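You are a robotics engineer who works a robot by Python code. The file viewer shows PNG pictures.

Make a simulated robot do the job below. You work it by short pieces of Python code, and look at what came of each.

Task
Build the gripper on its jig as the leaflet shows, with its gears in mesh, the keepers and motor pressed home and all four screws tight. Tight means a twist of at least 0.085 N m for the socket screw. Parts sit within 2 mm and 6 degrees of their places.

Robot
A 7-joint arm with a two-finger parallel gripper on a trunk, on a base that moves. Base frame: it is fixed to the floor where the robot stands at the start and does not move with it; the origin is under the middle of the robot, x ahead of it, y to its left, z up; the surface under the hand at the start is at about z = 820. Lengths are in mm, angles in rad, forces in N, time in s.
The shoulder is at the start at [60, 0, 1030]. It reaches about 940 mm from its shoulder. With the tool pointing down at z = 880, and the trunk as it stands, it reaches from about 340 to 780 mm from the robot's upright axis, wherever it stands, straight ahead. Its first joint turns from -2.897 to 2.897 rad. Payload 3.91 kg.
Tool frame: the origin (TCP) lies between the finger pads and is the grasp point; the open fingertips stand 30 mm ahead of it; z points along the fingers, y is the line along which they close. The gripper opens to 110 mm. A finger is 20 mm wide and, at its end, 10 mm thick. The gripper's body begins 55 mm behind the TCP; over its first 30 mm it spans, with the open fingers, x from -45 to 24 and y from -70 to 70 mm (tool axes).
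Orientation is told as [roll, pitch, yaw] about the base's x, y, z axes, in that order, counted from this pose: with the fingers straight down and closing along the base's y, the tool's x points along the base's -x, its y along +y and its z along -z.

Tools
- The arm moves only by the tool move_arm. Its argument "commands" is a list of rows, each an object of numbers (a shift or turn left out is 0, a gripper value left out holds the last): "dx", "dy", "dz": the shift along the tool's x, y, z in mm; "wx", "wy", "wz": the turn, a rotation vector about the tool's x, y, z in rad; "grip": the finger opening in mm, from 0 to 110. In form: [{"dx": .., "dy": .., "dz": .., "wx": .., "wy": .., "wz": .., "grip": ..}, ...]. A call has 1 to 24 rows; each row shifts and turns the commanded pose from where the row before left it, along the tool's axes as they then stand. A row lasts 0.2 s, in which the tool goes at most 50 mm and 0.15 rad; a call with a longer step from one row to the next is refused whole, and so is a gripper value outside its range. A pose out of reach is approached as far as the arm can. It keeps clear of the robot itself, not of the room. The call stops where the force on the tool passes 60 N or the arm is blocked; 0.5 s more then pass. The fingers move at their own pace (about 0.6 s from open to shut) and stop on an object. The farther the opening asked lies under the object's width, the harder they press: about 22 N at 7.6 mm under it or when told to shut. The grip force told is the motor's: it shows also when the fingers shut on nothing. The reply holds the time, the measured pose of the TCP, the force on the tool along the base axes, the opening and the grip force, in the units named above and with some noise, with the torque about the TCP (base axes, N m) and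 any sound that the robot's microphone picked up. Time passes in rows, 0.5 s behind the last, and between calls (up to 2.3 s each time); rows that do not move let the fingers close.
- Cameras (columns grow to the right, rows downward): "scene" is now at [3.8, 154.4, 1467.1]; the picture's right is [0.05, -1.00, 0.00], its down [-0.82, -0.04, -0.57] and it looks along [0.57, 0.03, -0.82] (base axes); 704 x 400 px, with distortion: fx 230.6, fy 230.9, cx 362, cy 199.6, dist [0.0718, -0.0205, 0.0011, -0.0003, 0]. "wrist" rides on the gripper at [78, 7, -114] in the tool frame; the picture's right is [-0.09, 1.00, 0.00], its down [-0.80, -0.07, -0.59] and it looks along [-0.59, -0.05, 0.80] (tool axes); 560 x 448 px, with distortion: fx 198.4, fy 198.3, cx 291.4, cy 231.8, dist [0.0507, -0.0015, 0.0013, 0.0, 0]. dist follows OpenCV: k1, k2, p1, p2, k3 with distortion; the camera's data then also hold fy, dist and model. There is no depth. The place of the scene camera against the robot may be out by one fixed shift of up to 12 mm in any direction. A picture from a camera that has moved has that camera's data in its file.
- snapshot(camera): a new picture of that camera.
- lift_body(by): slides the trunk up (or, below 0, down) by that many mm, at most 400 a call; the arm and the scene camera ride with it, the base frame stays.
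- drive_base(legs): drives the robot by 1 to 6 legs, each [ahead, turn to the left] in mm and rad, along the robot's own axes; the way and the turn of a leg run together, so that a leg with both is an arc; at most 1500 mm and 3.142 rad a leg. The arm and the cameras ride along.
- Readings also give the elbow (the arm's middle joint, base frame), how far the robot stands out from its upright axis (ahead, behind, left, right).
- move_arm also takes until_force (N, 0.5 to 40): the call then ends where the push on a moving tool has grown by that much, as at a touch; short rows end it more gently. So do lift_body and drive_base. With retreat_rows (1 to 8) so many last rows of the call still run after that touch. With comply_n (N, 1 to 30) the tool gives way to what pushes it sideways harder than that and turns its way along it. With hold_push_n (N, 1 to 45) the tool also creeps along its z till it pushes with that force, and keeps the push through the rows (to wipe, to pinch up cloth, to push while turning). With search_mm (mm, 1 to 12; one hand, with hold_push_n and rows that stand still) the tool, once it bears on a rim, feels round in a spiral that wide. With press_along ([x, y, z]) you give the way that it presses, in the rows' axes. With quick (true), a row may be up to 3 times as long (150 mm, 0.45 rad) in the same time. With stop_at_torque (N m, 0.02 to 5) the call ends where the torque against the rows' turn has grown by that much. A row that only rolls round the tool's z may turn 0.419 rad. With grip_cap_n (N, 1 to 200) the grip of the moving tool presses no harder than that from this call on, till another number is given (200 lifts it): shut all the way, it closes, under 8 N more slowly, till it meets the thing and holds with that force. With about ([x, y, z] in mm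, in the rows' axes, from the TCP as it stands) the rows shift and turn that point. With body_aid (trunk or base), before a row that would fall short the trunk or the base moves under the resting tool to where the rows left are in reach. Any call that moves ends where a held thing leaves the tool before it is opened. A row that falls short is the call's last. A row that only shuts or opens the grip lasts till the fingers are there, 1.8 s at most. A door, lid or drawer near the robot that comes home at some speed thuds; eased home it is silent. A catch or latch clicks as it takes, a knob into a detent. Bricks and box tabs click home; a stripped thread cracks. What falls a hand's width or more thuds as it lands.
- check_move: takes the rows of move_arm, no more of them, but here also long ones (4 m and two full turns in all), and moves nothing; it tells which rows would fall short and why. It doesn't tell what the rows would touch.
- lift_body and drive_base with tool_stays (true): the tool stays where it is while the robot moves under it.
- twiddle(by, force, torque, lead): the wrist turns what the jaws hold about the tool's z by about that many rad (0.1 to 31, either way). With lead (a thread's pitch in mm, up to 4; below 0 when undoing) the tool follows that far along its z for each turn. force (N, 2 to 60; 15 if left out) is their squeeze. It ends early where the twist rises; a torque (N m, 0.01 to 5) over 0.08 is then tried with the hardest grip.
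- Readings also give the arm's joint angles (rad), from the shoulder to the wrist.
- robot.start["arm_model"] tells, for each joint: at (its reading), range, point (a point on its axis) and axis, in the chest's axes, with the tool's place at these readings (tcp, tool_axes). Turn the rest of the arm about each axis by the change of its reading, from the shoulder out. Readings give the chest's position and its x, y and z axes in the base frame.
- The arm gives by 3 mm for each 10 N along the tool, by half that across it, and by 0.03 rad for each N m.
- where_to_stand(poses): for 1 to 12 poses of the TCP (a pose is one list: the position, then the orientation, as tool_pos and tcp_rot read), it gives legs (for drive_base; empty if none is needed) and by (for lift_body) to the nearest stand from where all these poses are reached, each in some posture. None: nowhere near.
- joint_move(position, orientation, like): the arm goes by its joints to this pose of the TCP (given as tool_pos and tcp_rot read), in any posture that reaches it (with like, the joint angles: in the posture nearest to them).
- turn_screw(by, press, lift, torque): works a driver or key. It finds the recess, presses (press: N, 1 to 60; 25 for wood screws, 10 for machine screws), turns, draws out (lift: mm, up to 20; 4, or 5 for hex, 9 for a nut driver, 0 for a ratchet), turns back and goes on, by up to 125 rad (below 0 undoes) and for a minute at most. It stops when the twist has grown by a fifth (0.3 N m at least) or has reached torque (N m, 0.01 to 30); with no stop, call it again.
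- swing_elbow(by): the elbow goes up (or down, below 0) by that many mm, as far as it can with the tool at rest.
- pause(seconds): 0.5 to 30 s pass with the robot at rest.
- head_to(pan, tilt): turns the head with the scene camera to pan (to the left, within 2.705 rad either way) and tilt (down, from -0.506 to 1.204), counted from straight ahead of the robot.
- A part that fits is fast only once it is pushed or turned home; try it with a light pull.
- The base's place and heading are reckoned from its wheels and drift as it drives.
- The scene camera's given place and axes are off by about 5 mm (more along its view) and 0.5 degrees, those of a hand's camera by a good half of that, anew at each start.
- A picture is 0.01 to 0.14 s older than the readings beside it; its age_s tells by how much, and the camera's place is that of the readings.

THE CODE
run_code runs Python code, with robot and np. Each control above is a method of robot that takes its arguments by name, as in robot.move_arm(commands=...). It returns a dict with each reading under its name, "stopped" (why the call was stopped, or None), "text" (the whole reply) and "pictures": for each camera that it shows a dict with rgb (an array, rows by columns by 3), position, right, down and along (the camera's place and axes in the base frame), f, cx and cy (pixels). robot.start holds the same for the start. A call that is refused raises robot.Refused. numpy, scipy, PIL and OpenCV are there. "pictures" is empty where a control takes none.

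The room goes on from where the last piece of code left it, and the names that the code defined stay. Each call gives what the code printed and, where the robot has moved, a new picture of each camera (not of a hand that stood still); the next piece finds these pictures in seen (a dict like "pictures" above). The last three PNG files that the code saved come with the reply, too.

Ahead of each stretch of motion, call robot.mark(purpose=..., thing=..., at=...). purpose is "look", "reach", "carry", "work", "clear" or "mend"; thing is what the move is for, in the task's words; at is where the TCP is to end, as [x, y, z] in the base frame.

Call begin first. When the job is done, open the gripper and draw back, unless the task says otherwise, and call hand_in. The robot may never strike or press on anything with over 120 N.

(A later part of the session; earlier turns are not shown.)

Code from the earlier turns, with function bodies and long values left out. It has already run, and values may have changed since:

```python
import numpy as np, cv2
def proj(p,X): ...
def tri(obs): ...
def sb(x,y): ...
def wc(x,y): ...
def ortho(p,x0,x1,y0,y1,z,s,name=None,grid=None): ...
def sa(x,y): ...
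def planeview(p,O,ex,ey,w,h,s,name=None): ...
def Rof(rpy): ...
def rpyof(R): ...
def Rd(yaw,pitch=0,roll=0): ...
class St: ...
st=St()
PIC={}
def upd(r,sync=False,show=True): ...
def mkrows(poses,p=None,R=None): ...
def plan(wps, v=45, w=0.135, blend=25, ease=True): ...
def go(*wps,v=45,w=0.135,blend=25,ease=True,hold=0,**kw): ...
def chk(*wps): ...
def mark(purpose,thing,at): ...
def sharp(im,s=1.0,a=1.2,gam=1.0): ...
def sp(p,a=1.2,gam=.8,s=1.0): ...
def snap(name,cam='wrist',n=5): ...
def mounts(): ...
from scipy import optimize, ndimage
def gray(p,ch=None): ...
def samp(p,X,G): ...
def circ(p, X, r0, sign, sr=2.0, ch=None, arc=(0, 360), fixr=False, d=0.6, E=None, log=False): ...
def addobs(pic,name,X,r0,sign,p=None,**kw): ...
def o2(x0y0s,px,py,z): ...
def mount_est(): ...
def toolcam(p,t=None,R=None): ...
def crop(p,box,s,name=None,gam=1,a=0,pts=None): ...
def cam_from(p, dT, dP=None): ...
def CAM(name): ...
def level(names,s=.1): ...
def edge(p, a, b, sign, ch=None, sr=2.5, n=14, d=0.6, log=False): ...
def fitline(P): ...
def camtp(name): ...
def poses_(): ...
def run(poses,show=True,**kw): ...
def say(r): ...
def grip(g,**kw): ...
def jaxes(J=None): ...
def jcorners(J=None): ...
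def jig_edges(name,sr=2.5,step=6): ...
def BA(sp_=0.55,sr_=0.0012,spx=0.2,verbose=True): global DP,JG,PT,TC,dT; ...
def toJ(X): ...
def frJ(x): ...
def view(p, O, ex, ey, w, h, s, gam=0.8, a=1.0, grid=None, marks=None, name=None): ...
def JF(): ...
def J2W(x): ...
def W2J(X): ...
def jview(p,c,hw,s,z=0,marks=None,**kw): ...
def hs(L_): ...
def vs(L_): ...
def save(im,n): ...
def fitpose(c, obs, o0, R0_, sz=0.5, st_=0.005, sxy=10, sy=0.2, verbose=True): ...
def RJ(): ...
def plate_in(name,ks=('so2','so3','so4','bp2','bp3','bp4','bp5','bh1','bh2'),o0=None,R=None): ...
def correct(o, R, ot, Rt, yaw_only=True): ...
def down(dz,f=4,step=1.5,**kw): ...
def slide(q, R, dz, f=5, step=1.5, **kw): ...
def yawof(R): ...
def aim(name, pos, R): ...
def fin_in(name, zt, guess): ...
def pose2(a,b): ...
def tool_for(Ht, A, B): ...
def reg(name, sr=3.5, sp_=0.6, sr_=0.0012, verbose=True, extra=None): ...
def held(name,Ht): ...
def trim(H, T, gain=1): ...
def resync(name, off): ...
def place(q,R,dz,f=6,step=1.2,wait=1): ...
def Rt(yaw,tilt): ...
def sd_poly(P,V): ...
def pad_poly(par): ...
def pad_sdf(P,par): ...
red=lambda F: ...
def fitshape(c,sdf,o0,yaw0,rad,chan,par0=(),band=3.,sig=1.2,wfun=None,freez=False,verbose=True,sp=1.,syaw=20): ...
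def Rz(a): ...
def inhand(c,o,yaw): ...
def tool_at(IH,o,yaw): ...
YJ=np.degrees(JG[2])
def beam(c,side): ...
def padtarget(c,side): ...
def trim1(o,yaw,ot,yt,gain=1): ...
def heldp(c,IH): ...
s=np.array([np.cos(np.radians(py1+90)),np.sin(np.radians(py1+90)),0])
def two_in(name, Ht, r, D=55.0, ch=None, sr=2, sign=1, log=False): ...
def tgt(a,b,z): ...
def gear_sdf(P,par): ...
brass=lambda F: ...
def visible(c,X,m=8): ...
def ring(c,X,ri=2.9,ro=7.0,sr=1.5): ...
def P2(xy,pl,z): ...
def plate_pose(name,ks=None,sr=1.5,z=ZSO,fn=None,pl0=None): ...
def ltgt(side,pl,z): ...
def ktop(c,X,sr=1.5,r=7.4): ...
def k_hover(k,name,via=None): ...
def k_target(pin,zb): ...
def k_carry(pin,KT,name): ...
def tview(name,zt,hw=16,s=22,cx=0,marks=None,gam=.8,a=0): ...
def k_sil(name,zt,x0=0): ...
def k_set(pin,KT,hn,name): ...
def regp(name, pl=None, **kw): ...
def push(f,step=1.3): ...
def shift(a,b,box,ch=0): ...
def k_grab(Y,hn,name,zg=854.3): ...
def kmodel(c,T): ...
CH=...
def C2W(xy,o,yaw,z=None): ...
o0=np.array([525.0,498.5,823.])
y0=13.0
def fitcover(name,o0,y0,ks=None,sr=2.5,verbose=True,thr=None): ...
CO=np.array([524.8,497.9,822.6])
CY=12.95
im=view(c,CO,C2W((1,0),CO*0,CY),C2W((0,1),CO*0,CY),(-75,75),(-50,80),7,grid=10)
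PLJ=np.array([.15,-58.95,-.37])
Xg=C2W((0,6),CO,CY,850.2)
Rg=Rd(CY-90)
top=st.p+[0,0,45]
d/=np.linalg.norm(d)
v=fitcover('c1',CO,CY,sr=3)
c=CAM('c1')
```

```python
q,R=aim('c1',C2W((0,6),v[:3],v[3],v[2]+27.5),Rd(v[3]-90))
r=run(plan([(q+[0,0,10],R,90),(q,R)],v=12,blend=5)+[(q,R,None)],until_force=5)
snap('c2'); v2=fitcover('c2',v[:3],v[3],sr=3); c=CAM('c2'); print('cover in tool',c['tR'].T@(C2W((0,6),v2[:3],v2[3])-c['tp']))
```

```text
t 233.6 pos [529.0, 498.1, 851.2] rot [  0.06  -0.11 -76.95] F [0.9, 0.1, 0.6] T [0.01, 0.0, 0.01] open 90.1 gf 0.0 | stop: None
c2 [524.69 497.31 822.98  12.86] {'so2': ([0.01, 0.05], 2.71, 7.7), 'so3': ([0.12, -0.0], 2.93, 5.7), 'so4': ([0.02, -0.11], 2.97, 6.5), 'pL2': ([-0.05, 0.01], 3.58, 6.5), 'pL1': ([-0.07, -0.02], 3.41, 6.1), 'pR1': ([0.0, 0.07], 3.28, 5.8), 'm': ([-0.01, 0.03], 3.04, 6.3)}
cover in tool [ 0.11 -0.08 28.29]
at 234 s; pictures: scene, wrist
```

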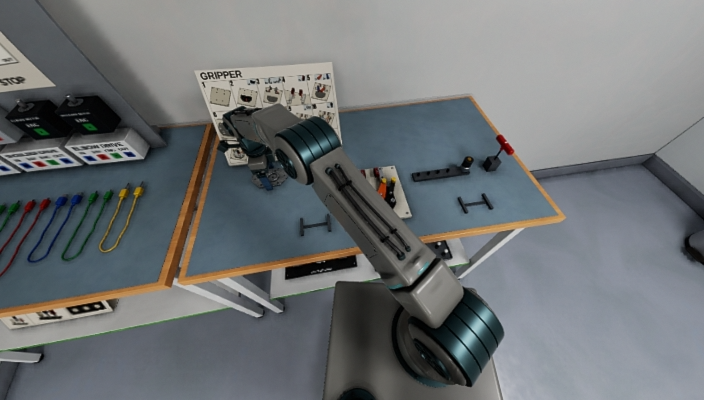

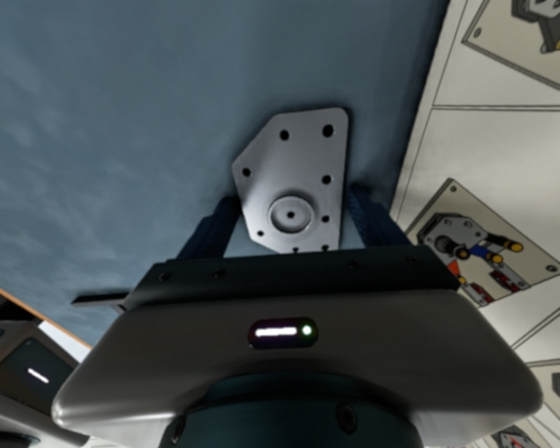

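```python
q=st.p-[0,0,1.0]; R=st.R.copy()
r=run([(q,R,None),(q,R,0)])
snap('c3'); v3=fitcover('c3',v2[:3],v2[3],sr=2); c=CAM('c3'); print('cover in tool',c['tR'].T@(C2W((0,6),v3[:3],v3[3])-c['tp']))
```

```text
t 234.9 pos [529.9, 498.7, 850.1] rot [  0.06   0.   -76.95] F [-0.8, -1.9, 4.1] T [0.04, 0.03, 0.02] open 79.8 gf 22.0 | stop: None
c3 [525.39 496.75 823.28  12.78] {'so2': ([0.01, 0.01], 2.65, 7.8), 'so3': ([0.06, -0.01], 2.93, 5.6), 'so4': ([-0.0, -0.09], 2.95, 6.4), 'pL2': ([-0.05, 0.02], 3.56, 6.4), 'pL1': ([-0.02, 0.05], 3.38, 6.0), 'pR1': ([0.05, 0.02], 3.19, 5.8), 'm': ([-0.03, 0.01], 3.01, 6.4)}
cover in tool [-0.83 -0.12 27.48]
at 235 s; pictures: scene, wrist
```

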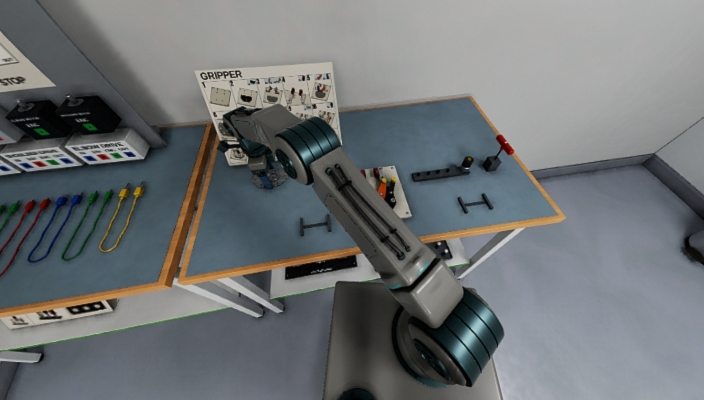

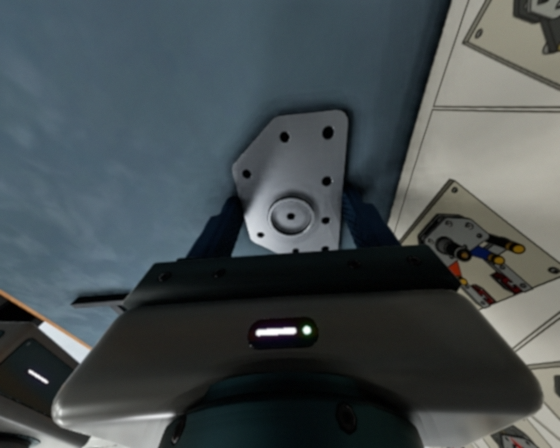

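```python
def cov_in(name,v):
    c=CAM(name); a=np.radians(v[3]); M=np.array([[np.sin(a),-np.cos(a),0],[np.cos(a),np.sin(a),0],[0,0,1.]]).T
    return c['tR'].T@(v[:3]-c['tp']),c['tR'].T@M
CI=cov_in('c3',v3)
def cov_target(z): return P2((0,0),PLJ,z), YJ+PLJ[2]
def cov_tool(CI,o,yaw):
    a=np.radians(yaw); M=np.array([[np.sin(a),-np.cos(a),0],[np.cos(a),np.sin(a),0],[0,0,1.]]).T; R=M@CI[1].T; return o-R@CI[0],R
o,yt=cov_target(34.5); q,R=cov_tool(CI,o,yt); print(q,rpyof(R),yt, np.degrees(np.arctan2(RJ()[1,1],RJ()[0,1])))
R=Rd(yawof(R)); q=q-np.array([-1.0,1.0,-.5])
mark('carry','cover',q-[0,0,9])
d=(st.p-q)*[1,1,0]; d/=np.linalg.norm(d)
go((st.p+[0,0,75],None),(q+[0,0,30]+d*15,R),(q,R),blend=30,hold=2,v=40)
snap('c4'); c=reg('c4')
o_=c['tp']+c['tR']@CI[0]; M=c['tR']@CI[1]; y_=np.degrees(np.arctan2(M[1,1],M[0,1]))
v4=fitcover('c4',o_,y_,sr=2); print(cov_in('c4',v4)[0],CI[0]); print(W2J(v4[:3]),v4[3]-YJ)
```

```text
[422.54 114.12 890.68] [ 0.   -0.   -1.35] 12.319991353494204 12.689991353494204
t 238.3 pos [422.1, 110.7, 891.2] rot [  0.06  -0.11 -76.95] F [0.2, 0.1, -1.1] T [-0.04, -0.01, 0.03] open 79.8 gf 22.0 | stop: None
    ['mean force: [0.2, -0.29, -1.19]']
reg c4 [ 0 16 20 23] med 0.06 dp [0.06 0.07 0.11] [-0.04  0.01 -0.07] sd [0.15 0.08 0.14] tp-cmd [-1.77 -0.73 -0.  ]
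c4 [415.94 110.2  863.8   12.96] {'so2': ([-0.02, -0.07], 2.87, 6.8), 'so3': ([0.03, 0.08], 3.13, 4.6), 'so4': ([0.07, -0.89], 2.74, 4.8), 'pL2': ([-0.19, 0.1], 3.52, 5.4), 'pL1': ([0.03, 0.05], 3.45, 6.0), 'pR1': ([0.12, -0.01], 3.28, 5.8), 'm': ([-0.06, 0.07], 3.08, 7.2)}
[-0.8  -6.18 27.38] [-0.81 -6.12 27.47]
[  1.73 -60.16  35.1 ] 0.26836291428086767
at 238 s; pictures: scene, wrist
```

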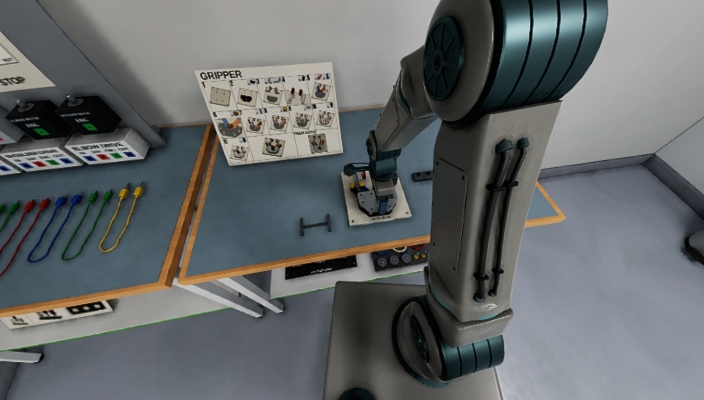

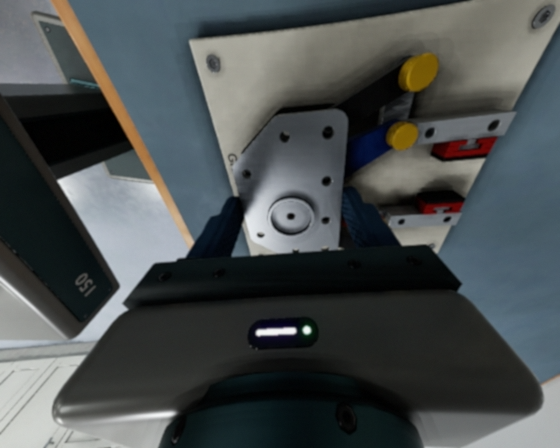

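```python
def cov_now(name):
    c=CAM(name); o_=c['tp']+c['tR']@CI[0]; M=c['tR']@CI[1]; return o_,np.degrees(np.arctan2(M[1,1],M[0,1]))
o_,y_=cov_now('c4'); o,yt=cov_target(32.0)
q,R=trim1(o_,y_,o,yt,gain=.9)
run([(q,R,None)]*2)
snap('c5'); c=reg('c5'); o_,y_=cov_now('c5'); trim1(o_,y_,o,yt)
mk=[([*W2J(P2(CH[k],PLJ,25))],3.5) for k in ('pL2','pL1','pR1')]+[([*W2J(P2(CH[k],PLJ,21.4))],3,(0,255,0)) for k in ('so4','so3')]
save(jview(c,(-25,-50),(45,45),12,z=32,marks=mk,gam=.6),'/tmp/a.png')
```

```text
off (jig axes) [ 1.6  -1.15  3.01] yaw 0.53
t 238.9 pos [422.4, 114.5, 886.9] rot [  0.11  -0.11 -77.35] F [-0.8, 0.0, -1.7] T [0.0, 0.01, -0.04] open 79.8 gf 22.0 | stop: None
reg c5 [ 0 17 22 23] med 0.09 dp [ 0.28 -0.28 -1.06] [-0.05  0.02 -0.07] sd [0.15 0.08 0.14] tp-cmd [-1.58  0.42 -0.92]
   off (jig axes) [-0.89  0.37 -0.93] yaw -0.01
at 239 s; pictures: scene, wrist, a.png
```

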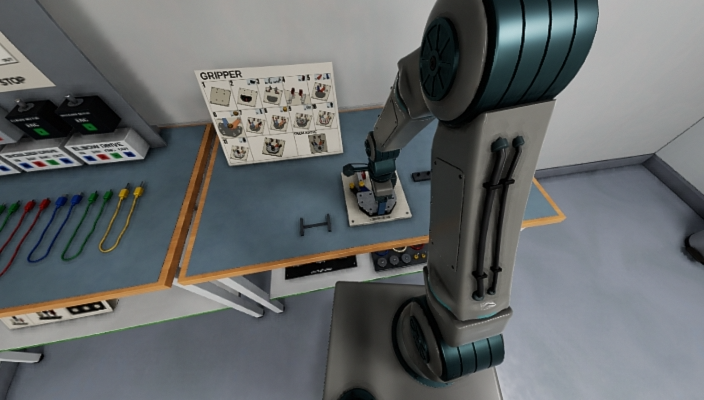

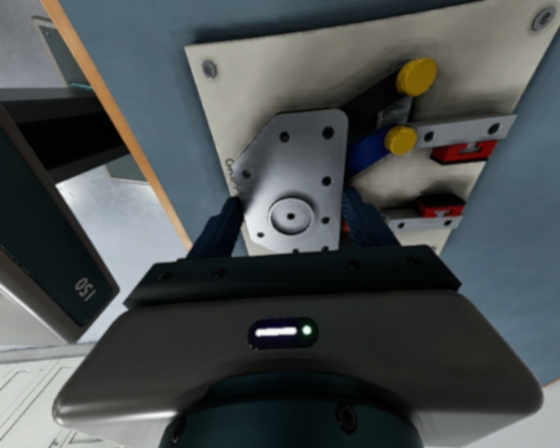

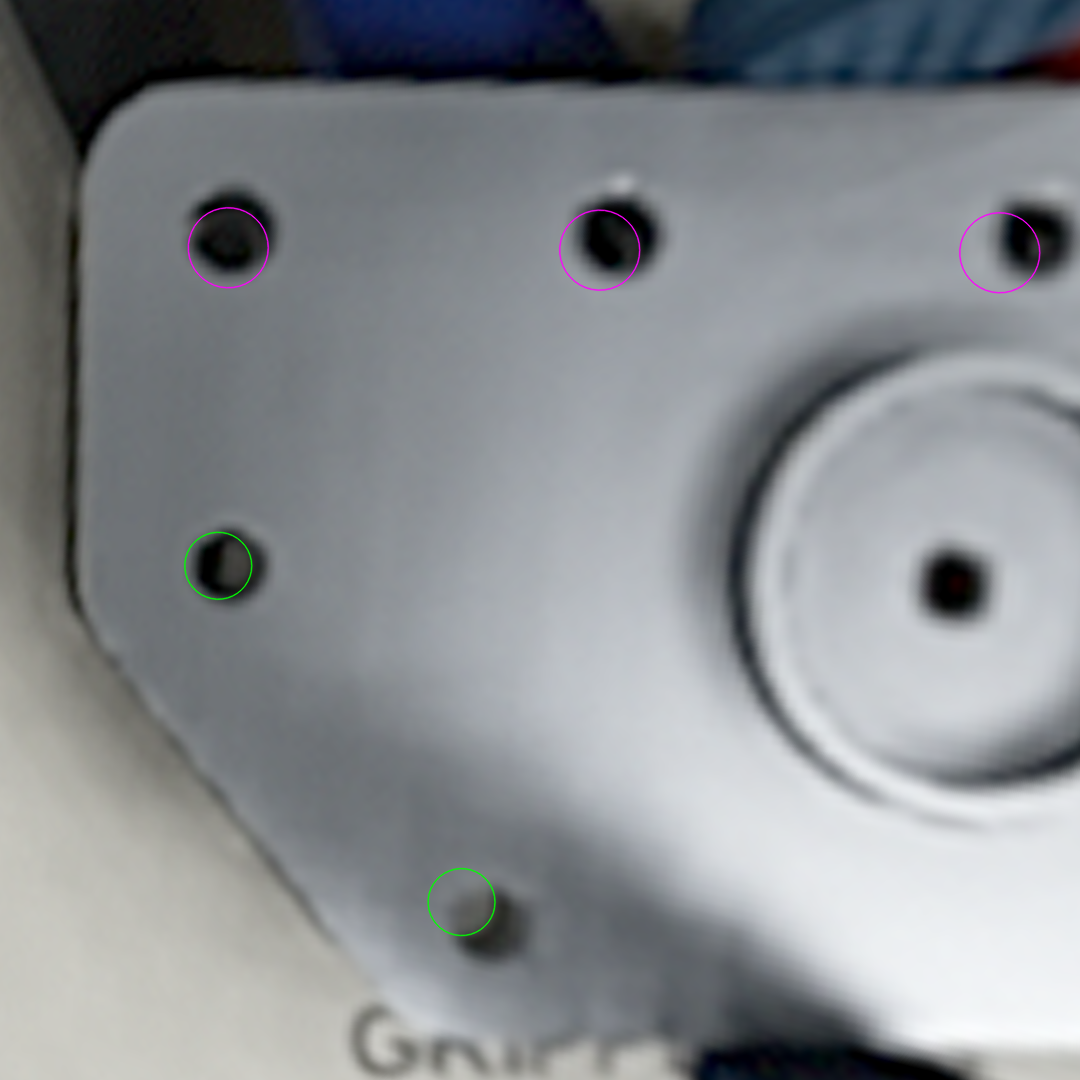

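```python
o,yt=cov_target(31.0); q,R=trim1(o_,y_,o,yt,gain=.75)
r=place(q,R,13,f=7,step=1.2,wait=0)
snap('c6'); c=reg('c6'); o_,y_=cov_now('c6'); trim1(o_,y_,*cov_target(25.4))
v6=fitcover('c6',o_,y_,ks=['so2','so3','so4','m'],sr=1.5); print(W2J(v6[:3]),v6[3]-YJ)
save(jview(c,(-25,-50),(45,45),12,z=W2J(o_)[2],marks=mk,gam=.6),'/tmp/a.png')
```

```text
off (jig axes) [-0.89  0.37  0.07] yaw -0.01
t 240.9 pos [421.3, 114.5, 883.0] rot [  0.11  -0.11 -77.35] F [0.3, 0.1, 0.7] T [0.02, -0.01, -0.04] open 79.8 gf 21.9 | stop: stopped in row 8: the force on the tool changed by as much as was asked; the commanded pose now lies on the row's line, as far along as the tool got
reg c6 [ 0 17 20 21] med 0.08 dp [ 0.17 -0.2   0.44] [-0.01  0.   -0.13] sd [0.14 0.07 0.14] tp-cmd [-1.66  0.79  0.  ]
   off (jig axes) [-0.57  0.07  1.43] yaw -0.02
c6 [416.7  112.58 855.55  12.32] {'so2': ([-0.06, -0.01], 2.69, 8.2), 'so3': ([0.21, 0.14], 3.13, 3.5), 'so4': ([-0.04, -0.13], 3.06, 5.8), 'm': ([-0.06, 0.02], 3.05, 7.4)}
[ -0.43 -58.9   26.86] -0.37056294694435365
at 241 s; pictures: scene, wrist, a.png
```

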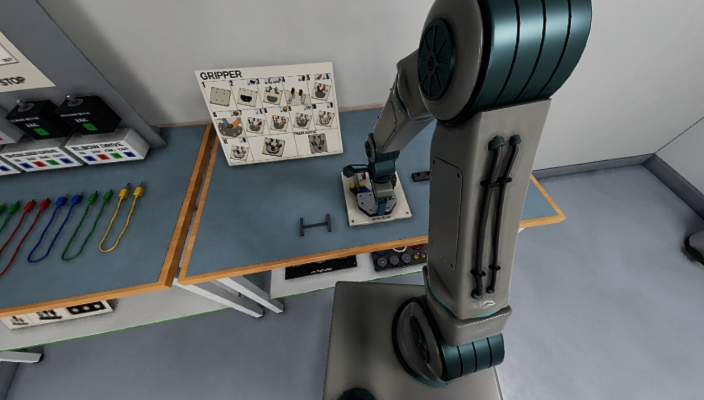

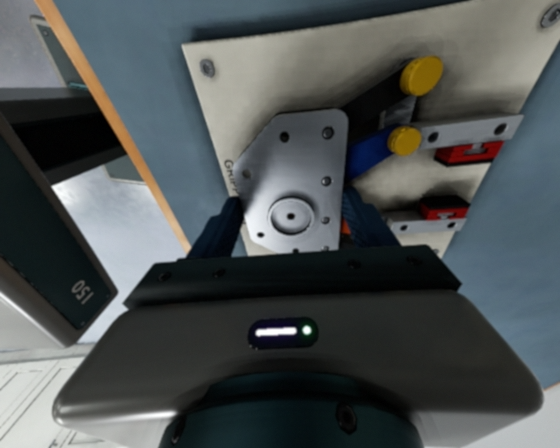

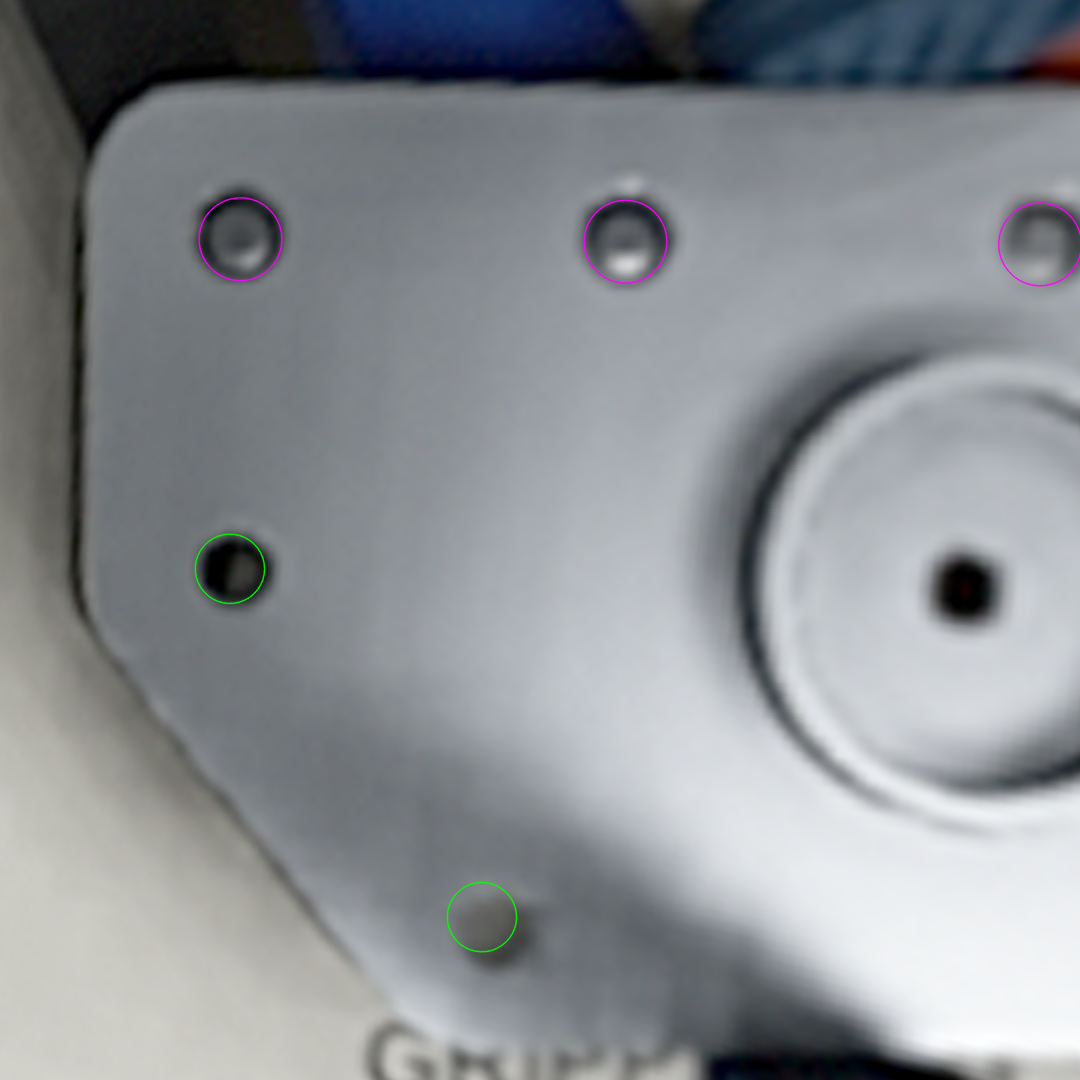

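```python
mark('clear','cover',st.p)
r=grip(89)
snap('c7'); c=reg('c7')
v7=fitcover('c7',o_,y_,ks=['so2','so3','so4','m'],sr=1.5); print(W2J(v7[:3]),v7[3]-YJ)
save(jview(c,(-25,-50),(45,45),12,z=W2J(o_)[2],marks=mk,gam=.6),'/tmp/a.png')
print(shift('c6','c7',(270,110,345,145)),shift('c6','c7',(265,195,320,235)),shift('c6','c7',(195,55,225,85)),shift('c6','c7',(400,55,445,95)))
```

```text
t 241.4 pos [421.3, 114.6, 882.9] rot [  0.11  -0.11 -77.35] F [-0.6, 0.0, 0.1] T [0.04, 0.02, 0.02] open 88.9 gf 0.0 | stop: None
    ['mean force: [-0.04, -0.2, 0.09]']
reg c7 [ 0 15 20 23] med 0.08 dp [ 0.3  -0.21  0.41] [-0.01  0.   -0.12] sd [0.14 0.07 0.14] tp-cmd [-1.65  0.95 -0.11]
c7 [416.75 112.54 855.49  12.31] {'so2': ([0.05, 0.04], 2.67, 8.2), 'so3': ([0.02, -0.14], 3.29, 3.6), 'so4': ([-0.04, 0.04], 3.06, 5.7), 'm': ([-0.02, 0.05], 3.05, 7.3)}
[ -0.38 -58.86  26.79] -0.37972553015264765
[0.05 0.26] [-0.04  0.28] [-0.11  0.27] [0.3  0.06]
at 241 s; pictures: scene, wrist, a.png
```

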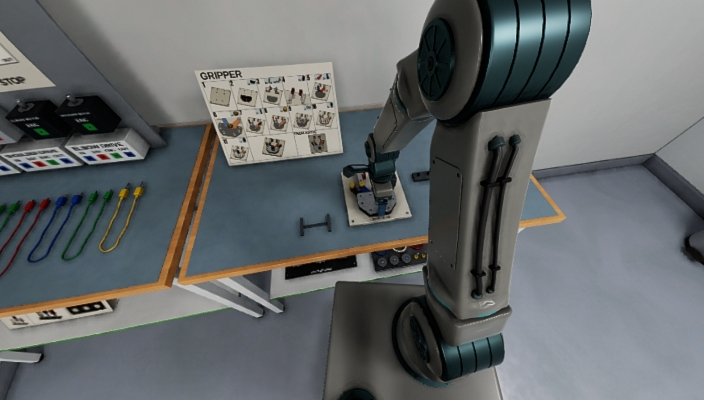

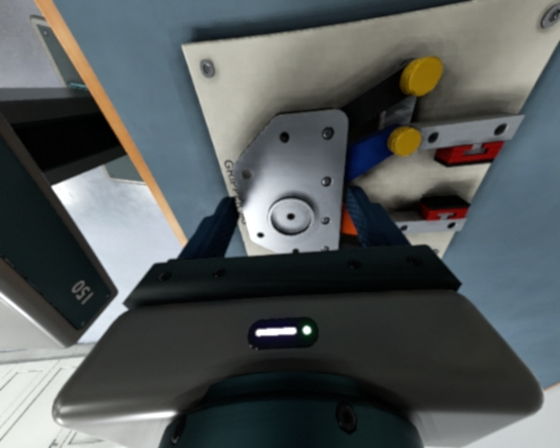

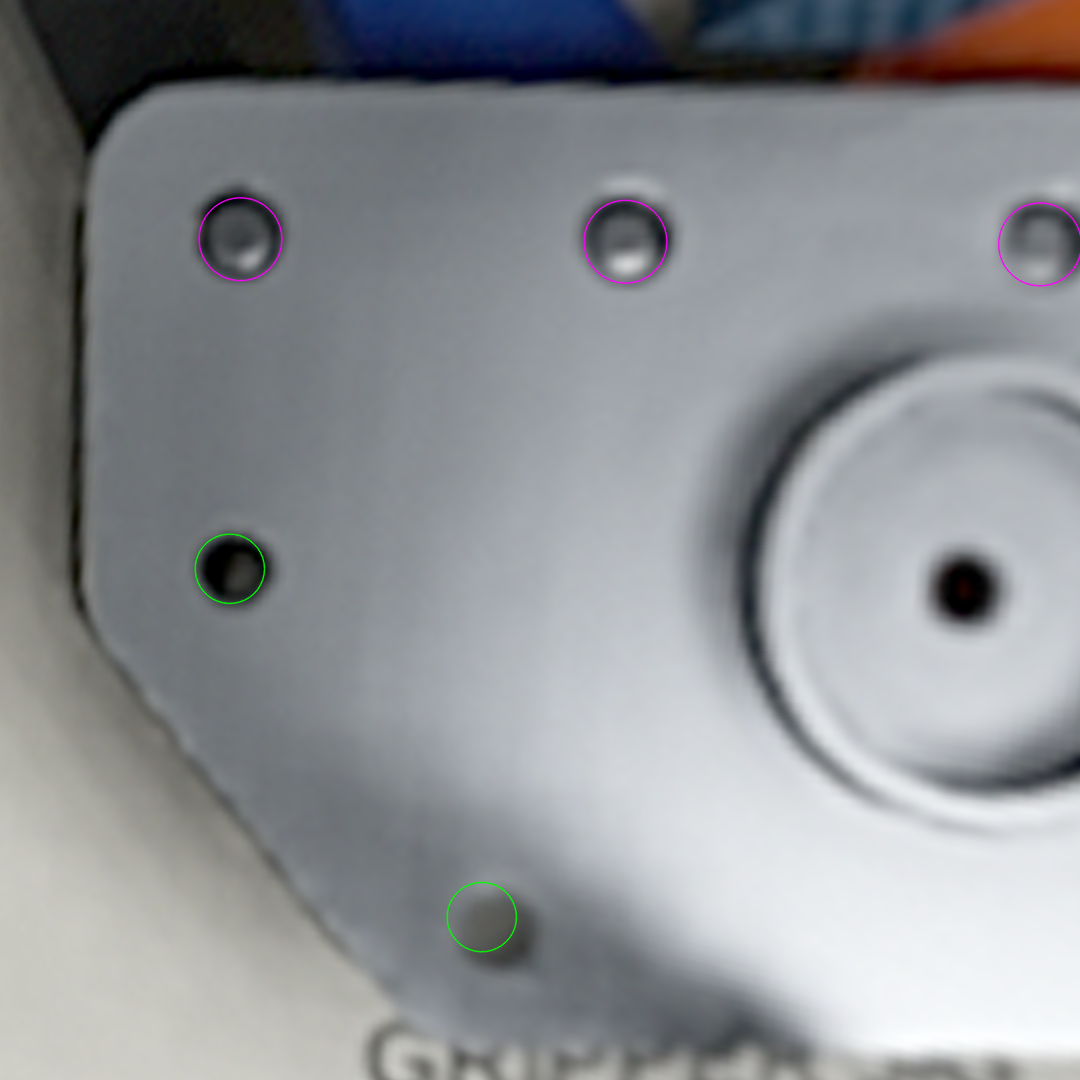

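```python
CVJ=np.array([-.39,-58.88,-.375]); ZC=26.8
ims=[]
for n in ('l1','l2','k4c','k4f','fr4','q5'):
    c=CAM(n); u,v=proj(c,np.array([574,-90,835.])); 
    o=crop(PIC[n],(int(u)-85,int(v)-45,int(u)+85,int(v)+45),4.5,gam=.5,a=.7).copy(); cv2.putText(o,n+str(np.round(c['position'])),(4,16),0,.55,(0,255,0),1); ims.append(o)
save(np.vstack([np.hstack(ims[i:i+2]) for i in range(0,6,2)]),'/tmp/a.png')
save(np.hstack([crop(PIC[n],(0,0,560,300),1.4,gam=.7) for n in ('l1','o1')]),'/tmp/b.png')
save(crop(PIC['leaf2'],(70,0,180,90),8,a=.7),'/tmp/c.png')
```

```text
at 241 s; pictures: a.png, b.png, c.png
```

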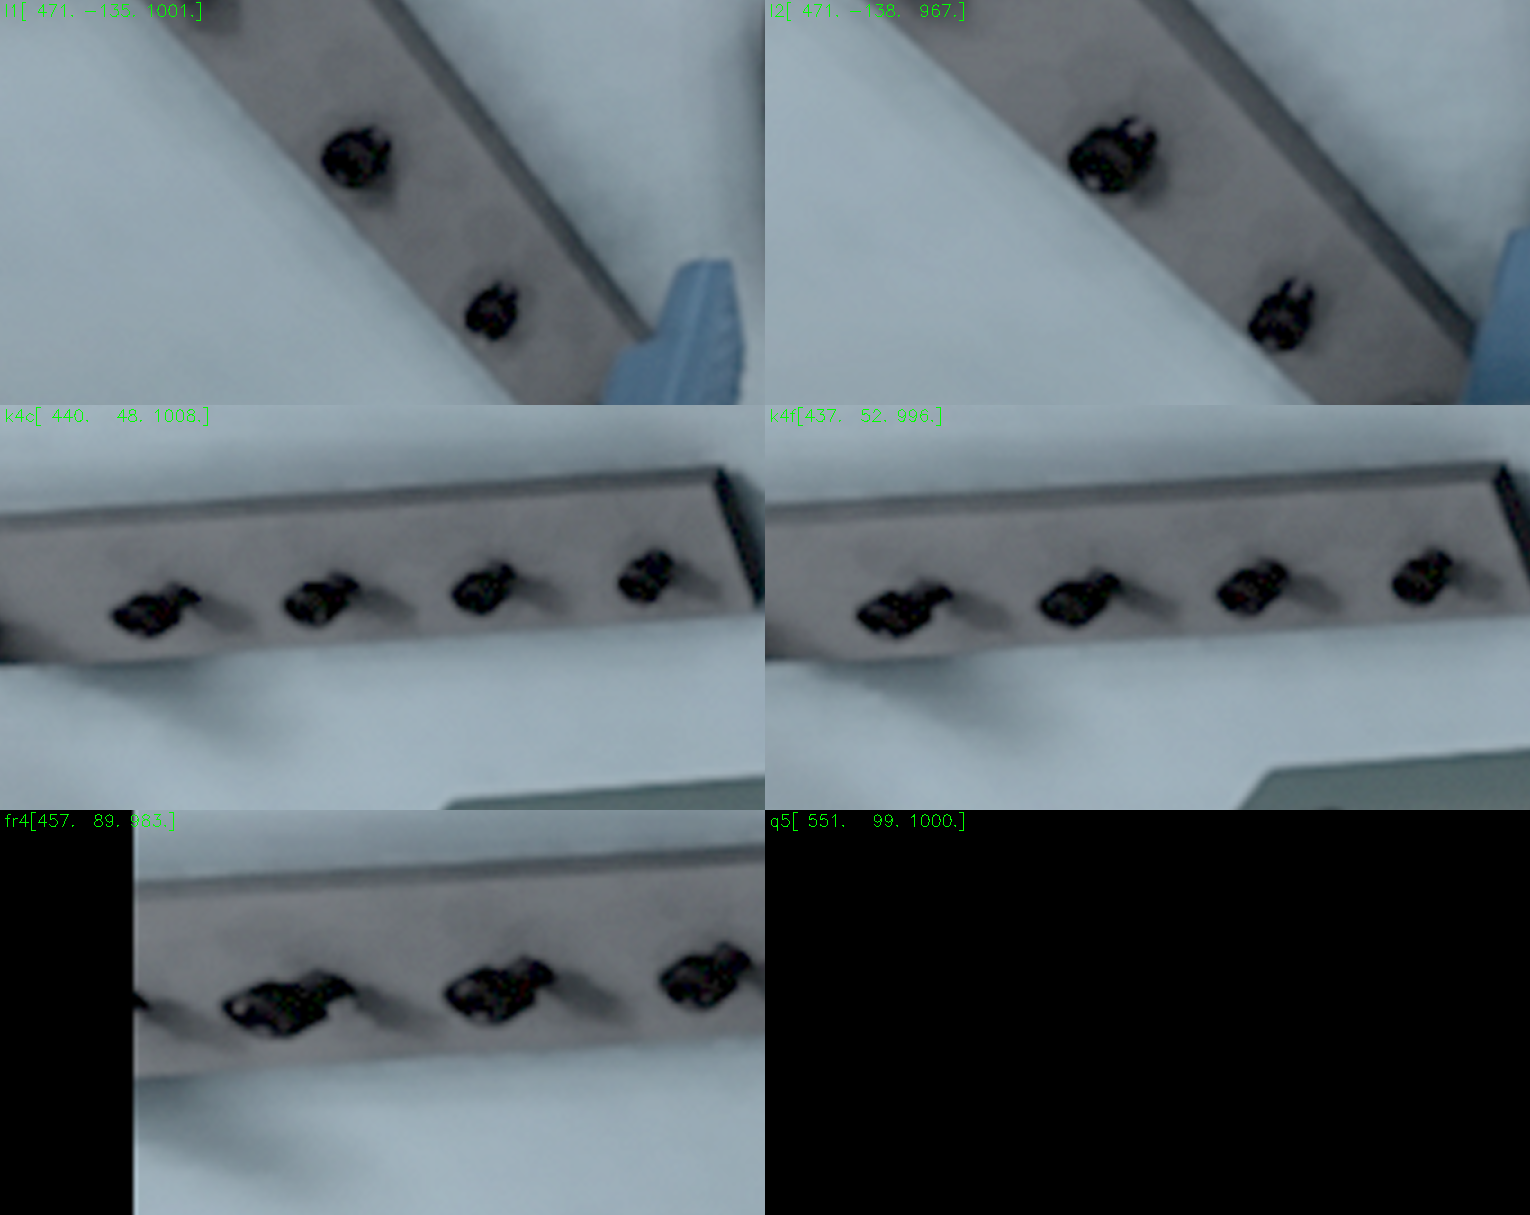

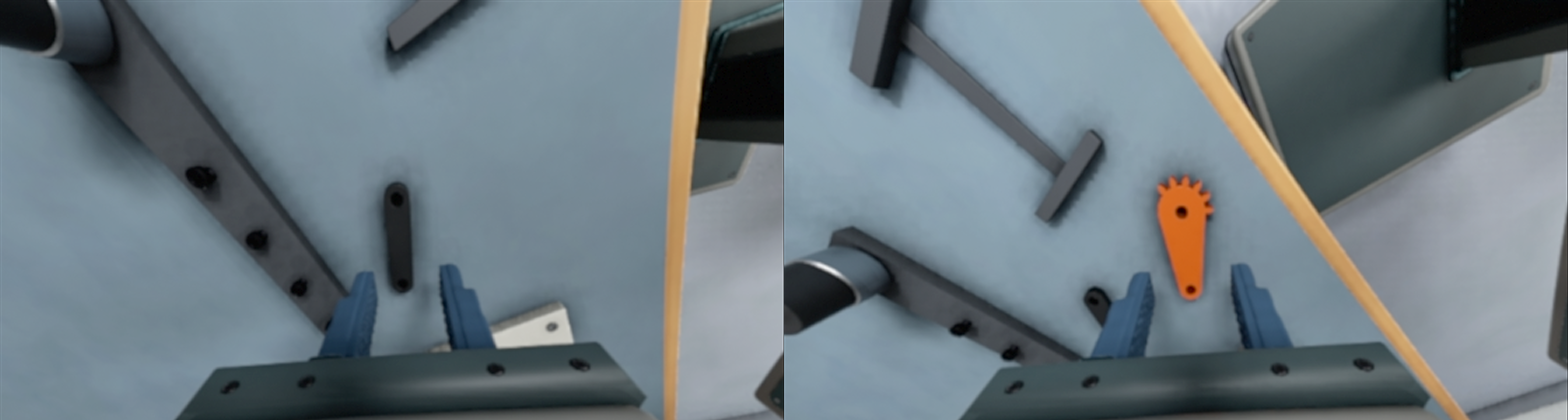

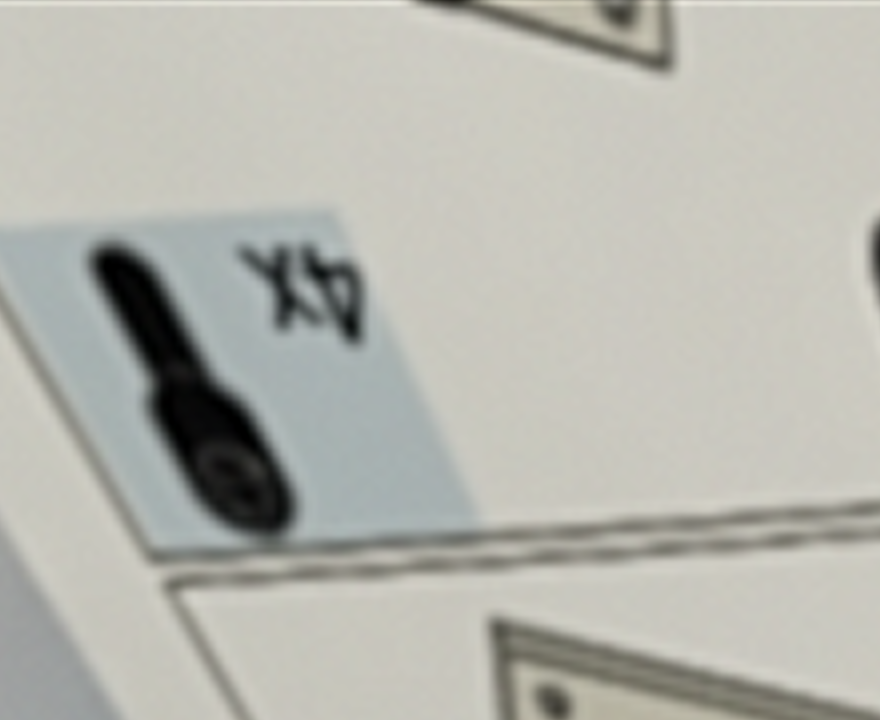

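```python
from scipy.spatial import ConvexHull
from scipy.special import erf
AN=np.linspace(0,2*np.pi,28,endpoint=False)
def cyl_pts(P0,P1,r0,r1=None):
    r1=r0 if r1 is None else r1; a=np.array(P1,float)-P0; a/=np.linalg.norm(a); e=np.cross(a,[1,0,0.]) if abs(a[0])<.9 else np.cross(a,[0,1.,0]); e/=np.linalg.norm(e); f=np.cross(a,e)
    D=np.cos(AN)[:,None]*e+np.sin(AN)[:,None]*f
    return np.vstack([P0+D*r0,P1+D*r1])
def sd_hull(uv,XY):
    E=ConvexHull(uv).equations; return (XY@E[:,:2].T+E[:,2]).max(1)
def sil(c,cyls,XY,sig=.8):
    d=np.min([sd_hull(proj(c,cyl_pts(*k)),XY) for k in cyls],0); return .5*(1-erf(d/sig/np.sqrt(2)))
def patch(c,X,rad):
    u,v=proj(c,X); yy,xx=np.mgrid[int(v-rad):int(v+rad)+1,int(u-rad):int(u+rad)+1]; m=((xx-u)**2+(yy-v)**2<rad*rad)&(xx>=0)&(xx<560)&(yy>=0)&(yy<448)
    return np.c_[xx[m],yy[m]].astype(float),c['f32'][yy[m],xx[m]].mean(1)
u_=np.array([np.cos(np.radians(YJ)),np.sin(np.radians(YJ)),0]); w_=np.array([np.sin(np.radians(YJ)),-np.cos(np.radians(YJ)),0])
# rough places by triangulation of blob centres
def blob(c,uv,rad=7):
    for it in range(4):
        u,v=uv; yy,xx=np.mgrid[int(v-rad):int(v+rad)+2,int(u-rad):int(u+rad)+2]; g=c['f32'][yy,xx].mean(2); w=np.clip(18-g,0,None)*((xx-u)**2+(yy-v)**2<rad*rad); uv=np.array([(w*xx).sum(),(w*yy).sum()])/w.sum()
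    return uv
print(PIC['k4c']['f32'][205:228,190:208].mean(2).astype(int))
o4=[(CAM('l1'),blob(CAM('l1'),(143,127))),(CAM('l2'),None),(CAM('k4c'),blob(CAM('k4c'),(87,221)))]
print(tri([o4[0],o4[2]]))
print(tri([(CAM('l1'),blob(CAM('l1'),(183,171))),(CAM('k4c'),blob(CAM('k4c'),(125,218)))]))
print(tri([(CAM('l1'),blob(CAM('l1'),(213,205))),(CAM('k4c'),blob(CAM('k4c'),(162,216)))]))
```

```text
[[45 43 42 39 37 35 36 35 35 34 35 35 37 39 41 42 43 44]
 [43 41 40 37 35 35 34 32 30 27 28 29 32 36 39 40 41 43]
 [42 41 39 37 35 34 31 26 20 16 16 18 23 31 35 37 39 42]
 [43 40 38 36 32 28 24 16  8  6  6  5 11 20 29 32 34 39]
 [42 39 36 33 25 18 12  6  2  3  3  2  2  9 20 24 27 32]
 [41 38 34 26 15  6  2  1  1  1  1  1  1  4 11 16 19 24]
 [42 38 29 19 10  4  2  1  1  1  1  1  1  3  7 11 13 18]
 [42 34 23 13 10  8  4  2  1  1  1  1  1  4  7  9 12 15]
 [39 26 12  5  5  4  3  2  1  0  0  1  2  4  7 10 13 15]
 [36 21  4  1  1  1  1  1  1  1  1  0  2  5  8 11 14 15]
 [36 20  4  1  0  0  1  1  1  1  2  2  5 10 12 15 16 18]
 [39 25  9  2  1  1  1  0  1  1  2  7 15 20 21 21 19 20]
 [42 33 20  7  2  2  2  2  1  2  6 15 25 28 27 27 25 25]
 [44 40 31 20 10  7  6  4  4  5 13 23 30 32 31 31 30 31]
 [45 43 40 34 26 21 17 14 15 20 25 29 32 34 34 34 35 37]
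 [47 45 44 42 39 36 31 28 31 34 35 35 35 37 37 37 37 39]
 [49 47 45 45 44 42 40 38 40 41 40 39 38 39 39 39 39 40]
 [50 48 46 45 44 43 42 42 43 43 42 42 43 43 43 44 45 46]
 [52 52 51 50 49 49 50 49 51 52 53 53 54 54 55 56 58 60]
 [59 60 60 60 61 60 61 64 65 66 67 68 68 67 67 68 69 70]
 [68 68 69 69 68 68 69 70 72 73 74 75 76 75 74 74 75 76]
 [75 75 74 73 73 73 75 74 75 76 77 78 79 79 78 79 80 80]
 [79 79 79 79 78 78 79 80 80 80 81 82 83 83 83 84 85 86]]
(array([ 579.37, -135.09,  838.82]), [array([ 0.6 , -0.27]), array([0.03, 0.44])])
(array([ 571.65, -100.06,  838.18]), [array([ 0.52, -0.29]), array([0.03, 0.47])])
(array([563.66, -65.08, 838.17]), [array([ 0.32, -0.2 ]), array([0.02, 0.34])])
at 241 s; pictures: none, as the robot has not moved
```

```python
SC0=np.array([[555.8,-30.0],[563.66,-65.08],[571.65,-100.06],[579.37,-135.09]])
def scyl(xy,zt,hh,rh,zr,rs): return [(np.r_[xy,zt],np.r_[xy,zt-hh],rh),(np.r_[xy,zt-hh],np.r_[xy,zr],rs)]
obsS=[]
for n,ii in (('l1',(1,2,3)),('l2',(2,3)),('k4c',(0,1,2,3)),('k4f',(0,1,2,3)),('k3c',(0,1,2,3)),('fr4',(0,1,2)),('o1',(2,3))):
    c=CAM(n)
    for i in ii:
        X=np.r_[SC0[i],838.]; rad=198*10.5/np.linalg.norm(X-c['position'])*(1+.35*np.linalg.norm(proj(c,X)-[291,232])/200); XY,g=patch(c,X,rad); obsS.append((n,c,i,XY,g))
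nn=sorted({o[0] for o in obsS})
def fS(v,det=False):
    out=[]
    for n,c,i,XY,g in obsS:
        sh=v[13+2*nn.index(n):15+2*nn.index(n)]
        m=sil(c,scyl(v[2*i:2*i+2],*v[8:13]),XY-sh,1.0); d=XY-XY.mean(0)
        A=np.c_[1-m,(1-m)*d[:,0],(1-m)*d[:,1],m]; g2=np.minimum(g,np.percentile(g,80)*1.15); k=np.linalg.lstsq(A,g2,rcond=None)[0]; out.append((A@k-g2)/k[0]*10)
    out.append(v[13:]/.12)
    return np.concatenate(out)
v0=np.r_[SC0.ravel(),845,9,5,828,3,np.zeros(2*len(nn))]
s=optimize.least_squares(fS,v0,loss='soft_l1',f_scale=1.,diff_step=None,x_scale=1.,max_nfev=25)
print(s.x[:8].reshape(4,2).round(2),s.x[8:13].round(2),dict(zip(nn,s.x[13:].reshape(-1,2).round(2).tolist())))
SV=s.x.copy()
ims=[]
for n,i in (('l1',3),('l2',3),('k4f',1),('fr4',1),('o1',3),('k3c',0)):
    c=CAM(n); u,v=proj(c,np.r_[SV[2*i:2*i+2],838]); sh=SV[13+2*nn.index(n):15+2*nn.index(n)]
    pts=np.vstack([proj(c,cyl_pts(*k))[::2] for k in scyl(SV[2*i:2*i+2],*SV[8:13])])+sh
    ims.append(crop(PIC[n],(int(u)-18,int(v)-18,int(u)+18,int(v)+18),12,gam=.45,pts=pts))
save(np.vstack([np.hstack(ims[:3]),np.hstack(ims[3:])]),'/tmp/a.png')
```

```text
code128:14: RuntimeWarning: divide by zero encountered in divide
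  A=np.c_[1-m,(1-m)*d[:,0],(1-m)*d[:,1],m]; g2=np.minimum(g,np.percentile(g,80)*1.15); k=np.linalg.lstsq(A,g2,rcond=None)[0]; out.append((A@k-g2)/k[0]*10)
Traceback (most recent call last):
  File "code128", line 18, in <module>
    s=optimize.least_squares(fS,v0,loss='soft_l1',f_scale=1.,diff_step=None,x_scale=1.,max_nfev=25)
  File "code128", line 13, in fS
    m=sil(c,scyl(v[2*i:2*i+2],*v[8:13]),XY-sh,1.0); d=XY-XY.mean(0)
  File "code127", line 11, in sil
    d=np.min([sd_hull(proj(c,cyl_pts(*k)),XY) for k in cyls],0); return .5*(1-erf(d/sig/np.sqrt(2)))
              ~~~~~~~^^^^^^^^^^^^^^^^^^^^^^^^
  File "code127", line 9, in sd_hull
    E=ConvexHull(uv).equations; return (XY@E[:,:2].T+E[:,2]).max(1)
      ~~~~~~~~~~^^^^
scipy.spatial._qhull.QhullError: QH6154 Qhull precision error: Initial simplex is flat (facet 1 is coplanar with the interior point)

While executing:  | qhull i Qt
Options selected for Qhull 2020.2.r 2020/08/31:
  run-id 1059359315  incidence  Qtriangulate  _pre-merge  _zero-centrum
  _max-width 2.4e+20  Error-roundoff 1.9e+05  _one-merge 9.6e+05
  _near-inside 4.8e+06  Visible-distance 3.8e+05  U-max-coplanar 3.8e+05
  Width-outside 7.7e+05  _wide-facet 2.3e+06  _maxoutside 1.2e+06

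The input to qhull appears to be less than 2 dimensional, or a
computation has overflowed.

Qhull could not construct a clearly convex simplex from points:
- p8(v3): -1e+04 -1e+04
- p19(v2): 1.5e+05 2.2e+04
- p7(v1): -2.4e+20 7.3e+19

The center point is coplanar with a facet, or a vertex is coplanar
with a neighboring facet.  The maximum round off error for
computing distances is 1.9e+05.  The center point, facets and distances
to the center point are as follows:

center point -7.899e+19 2.44e+19

facet p19 p7 distance= -2.5e+04
facet p8 p7 distance= -2e+04
facet p8 p19 distance= -3.9e+19

These points either have a maximum or minimum x-coordinate, or
they maximize the determinant for k coordinates.  Trial points
are first selected from points that maximize a coordinate.

The min and max coordinates for each dimension are:
  0:  -2.37e+20   1.5e+05  difference= 2.37e+20
  1:    -1e+04  7.321e+19  difference= 7.321e+19

If the input should be full dimensional, you have several options that
may determine an initial simplex:
  - use 'QJ'  to joggle the input and make it full dimensional
  - use 'QbB' to scale the points to the unit cube
  - use 'QR0' to randomly rotate the input for different maximum points
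  - use 'Qs'  to search all points for the initial simplex
  - use 'En'  to specify a maximum roundoff error less than 1.9e+05.
  - trace execution with 'T3' to see the determinant for each point.

If the input is lower dimensional:
  - use 'QJ' to joggle the input and make it full dimensional
  - use 'Qbk:0Bk:0' to delete coordinate k from the input.  You should
    pick the coordinate with the least range.  The hull will have the
    correct topology.
  - determine the flat containing the points, rotate the points
    into a coordinate plane, and delete the other coordinates.
  - add one or more points to make the input full dimensional.
at 241 s; pictures: none, as the robot has not moved
```

```python
def gn(f,v0,step=1.,n=25,eps=.02,fs=1.):
    v0=np.array(v0,float); stp=np.ones(len(v0))*step
    s=optimize.least_squares(lambda d:f(v0+(d-1)*stp),np.ones(len(v0)),loss='soft_l1',f_scale=fs,diff_step=None,max_nfev=n,bounds=(-7,9))
    gn.s=s; return v0+(s.x-1)*stp
SV=gn(fS,v0,n=30)
print(SV[:8].reshape(4,2).round(2),SV[8:13].round(2),dict(zip(nn,SV[13:].reshape(-1,2).round(2).tolist())))
ims=[]
for n,i in (('l1',3),('l2',3),('k4f',1),('fr4',1),('o1',3),('k3c',0)):
    c=CAM(n); u,v=proj(c,np.r_[SV[2*i:2*i+2],838]); sh=SV[13+2*nn.index(n):15+2*nn.index(n)]
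    pts=np.vstack([proj(c,cyl_pts(*k))[::2] for k in scyl(SV[2*i:2*i+2],*SV[8:13])])+sh
    ims.append(crop(PIC[n],(int(u)-18,int(v)-18,int(u)+18,int(v)+18),12,gam=.45,pts=pts))
save(np.vstack([np.hstack(ims[:3]),np.hstack(ims[3:])]),'/tmp/a.png')
```

```text
[[ 555.74  -30.45]
 [ 563.65  -65.51]
 [ 571.54 -100.53]
 [ 579.6  -135.7 ]] [842.29   6.12   4.83 831.01   3.62] {'fr4': [-0.04, -0.3], 'k3c': [1.17, 1.34], 'k4c': [0.29, -0.2], 'k4f': [0.13, -0.49], 'l1': [-0.01, 0.58], 'l2': [0.88, 0.76], 'o1': [0.09, -1.75]}
at 241 s; pictures: a.png
```

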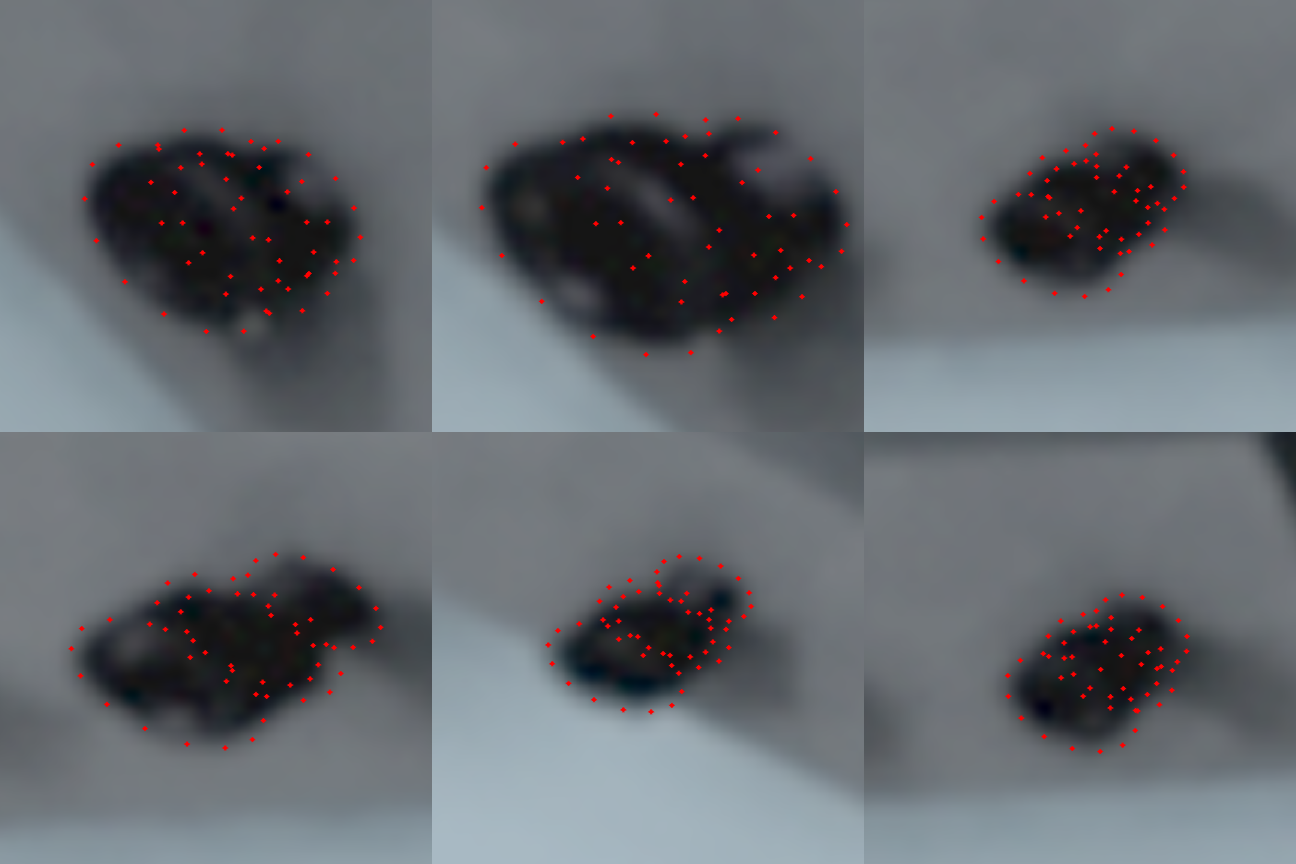

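```python
SC=SV[:8].reshape(4,2).copy(); SG=SV[8:13].copy()
def s_hover(i,name,up=45):
    X=np.r_[SC[i],866.]; R=Rd(YJ); mark('reach','screw',X)
    top=st.p+[0,0,up]; d=(top-X)*[1,1,0]; d/=np.linalg.norm(d); h=X+[0,0,17]-np.array([-1.0,.3,-.5])
    go((top,None),(h+[0,0,25]+d*15,R,24),(h,R),blend=25,hold=2)
    snap(name); return CAM(name)
c=s_hover(0,'s0a')
pts=np.vstack([proj(c,cyl_pts(*k))[::4] for i in range(4) for k in scyl(SC[i],*SG)])
save(crop(PIC['s0a'],(130,150,350,250),6,gam=.5,pts=pts),'/tmp/a.png')
```

```text
t 245.1 pos [556.3, -30.1, 883.1] rot [-0.34  0.11 13.29] F [0.3, -0.6, -0.7] T [0.02, 0.01, -0.02] open 24.7 gf 0.1 | stop: None
    ['mean force: [0.2, -0.14, -0.34]']
at 245 s; pictures: scene, wrist, a.png
```

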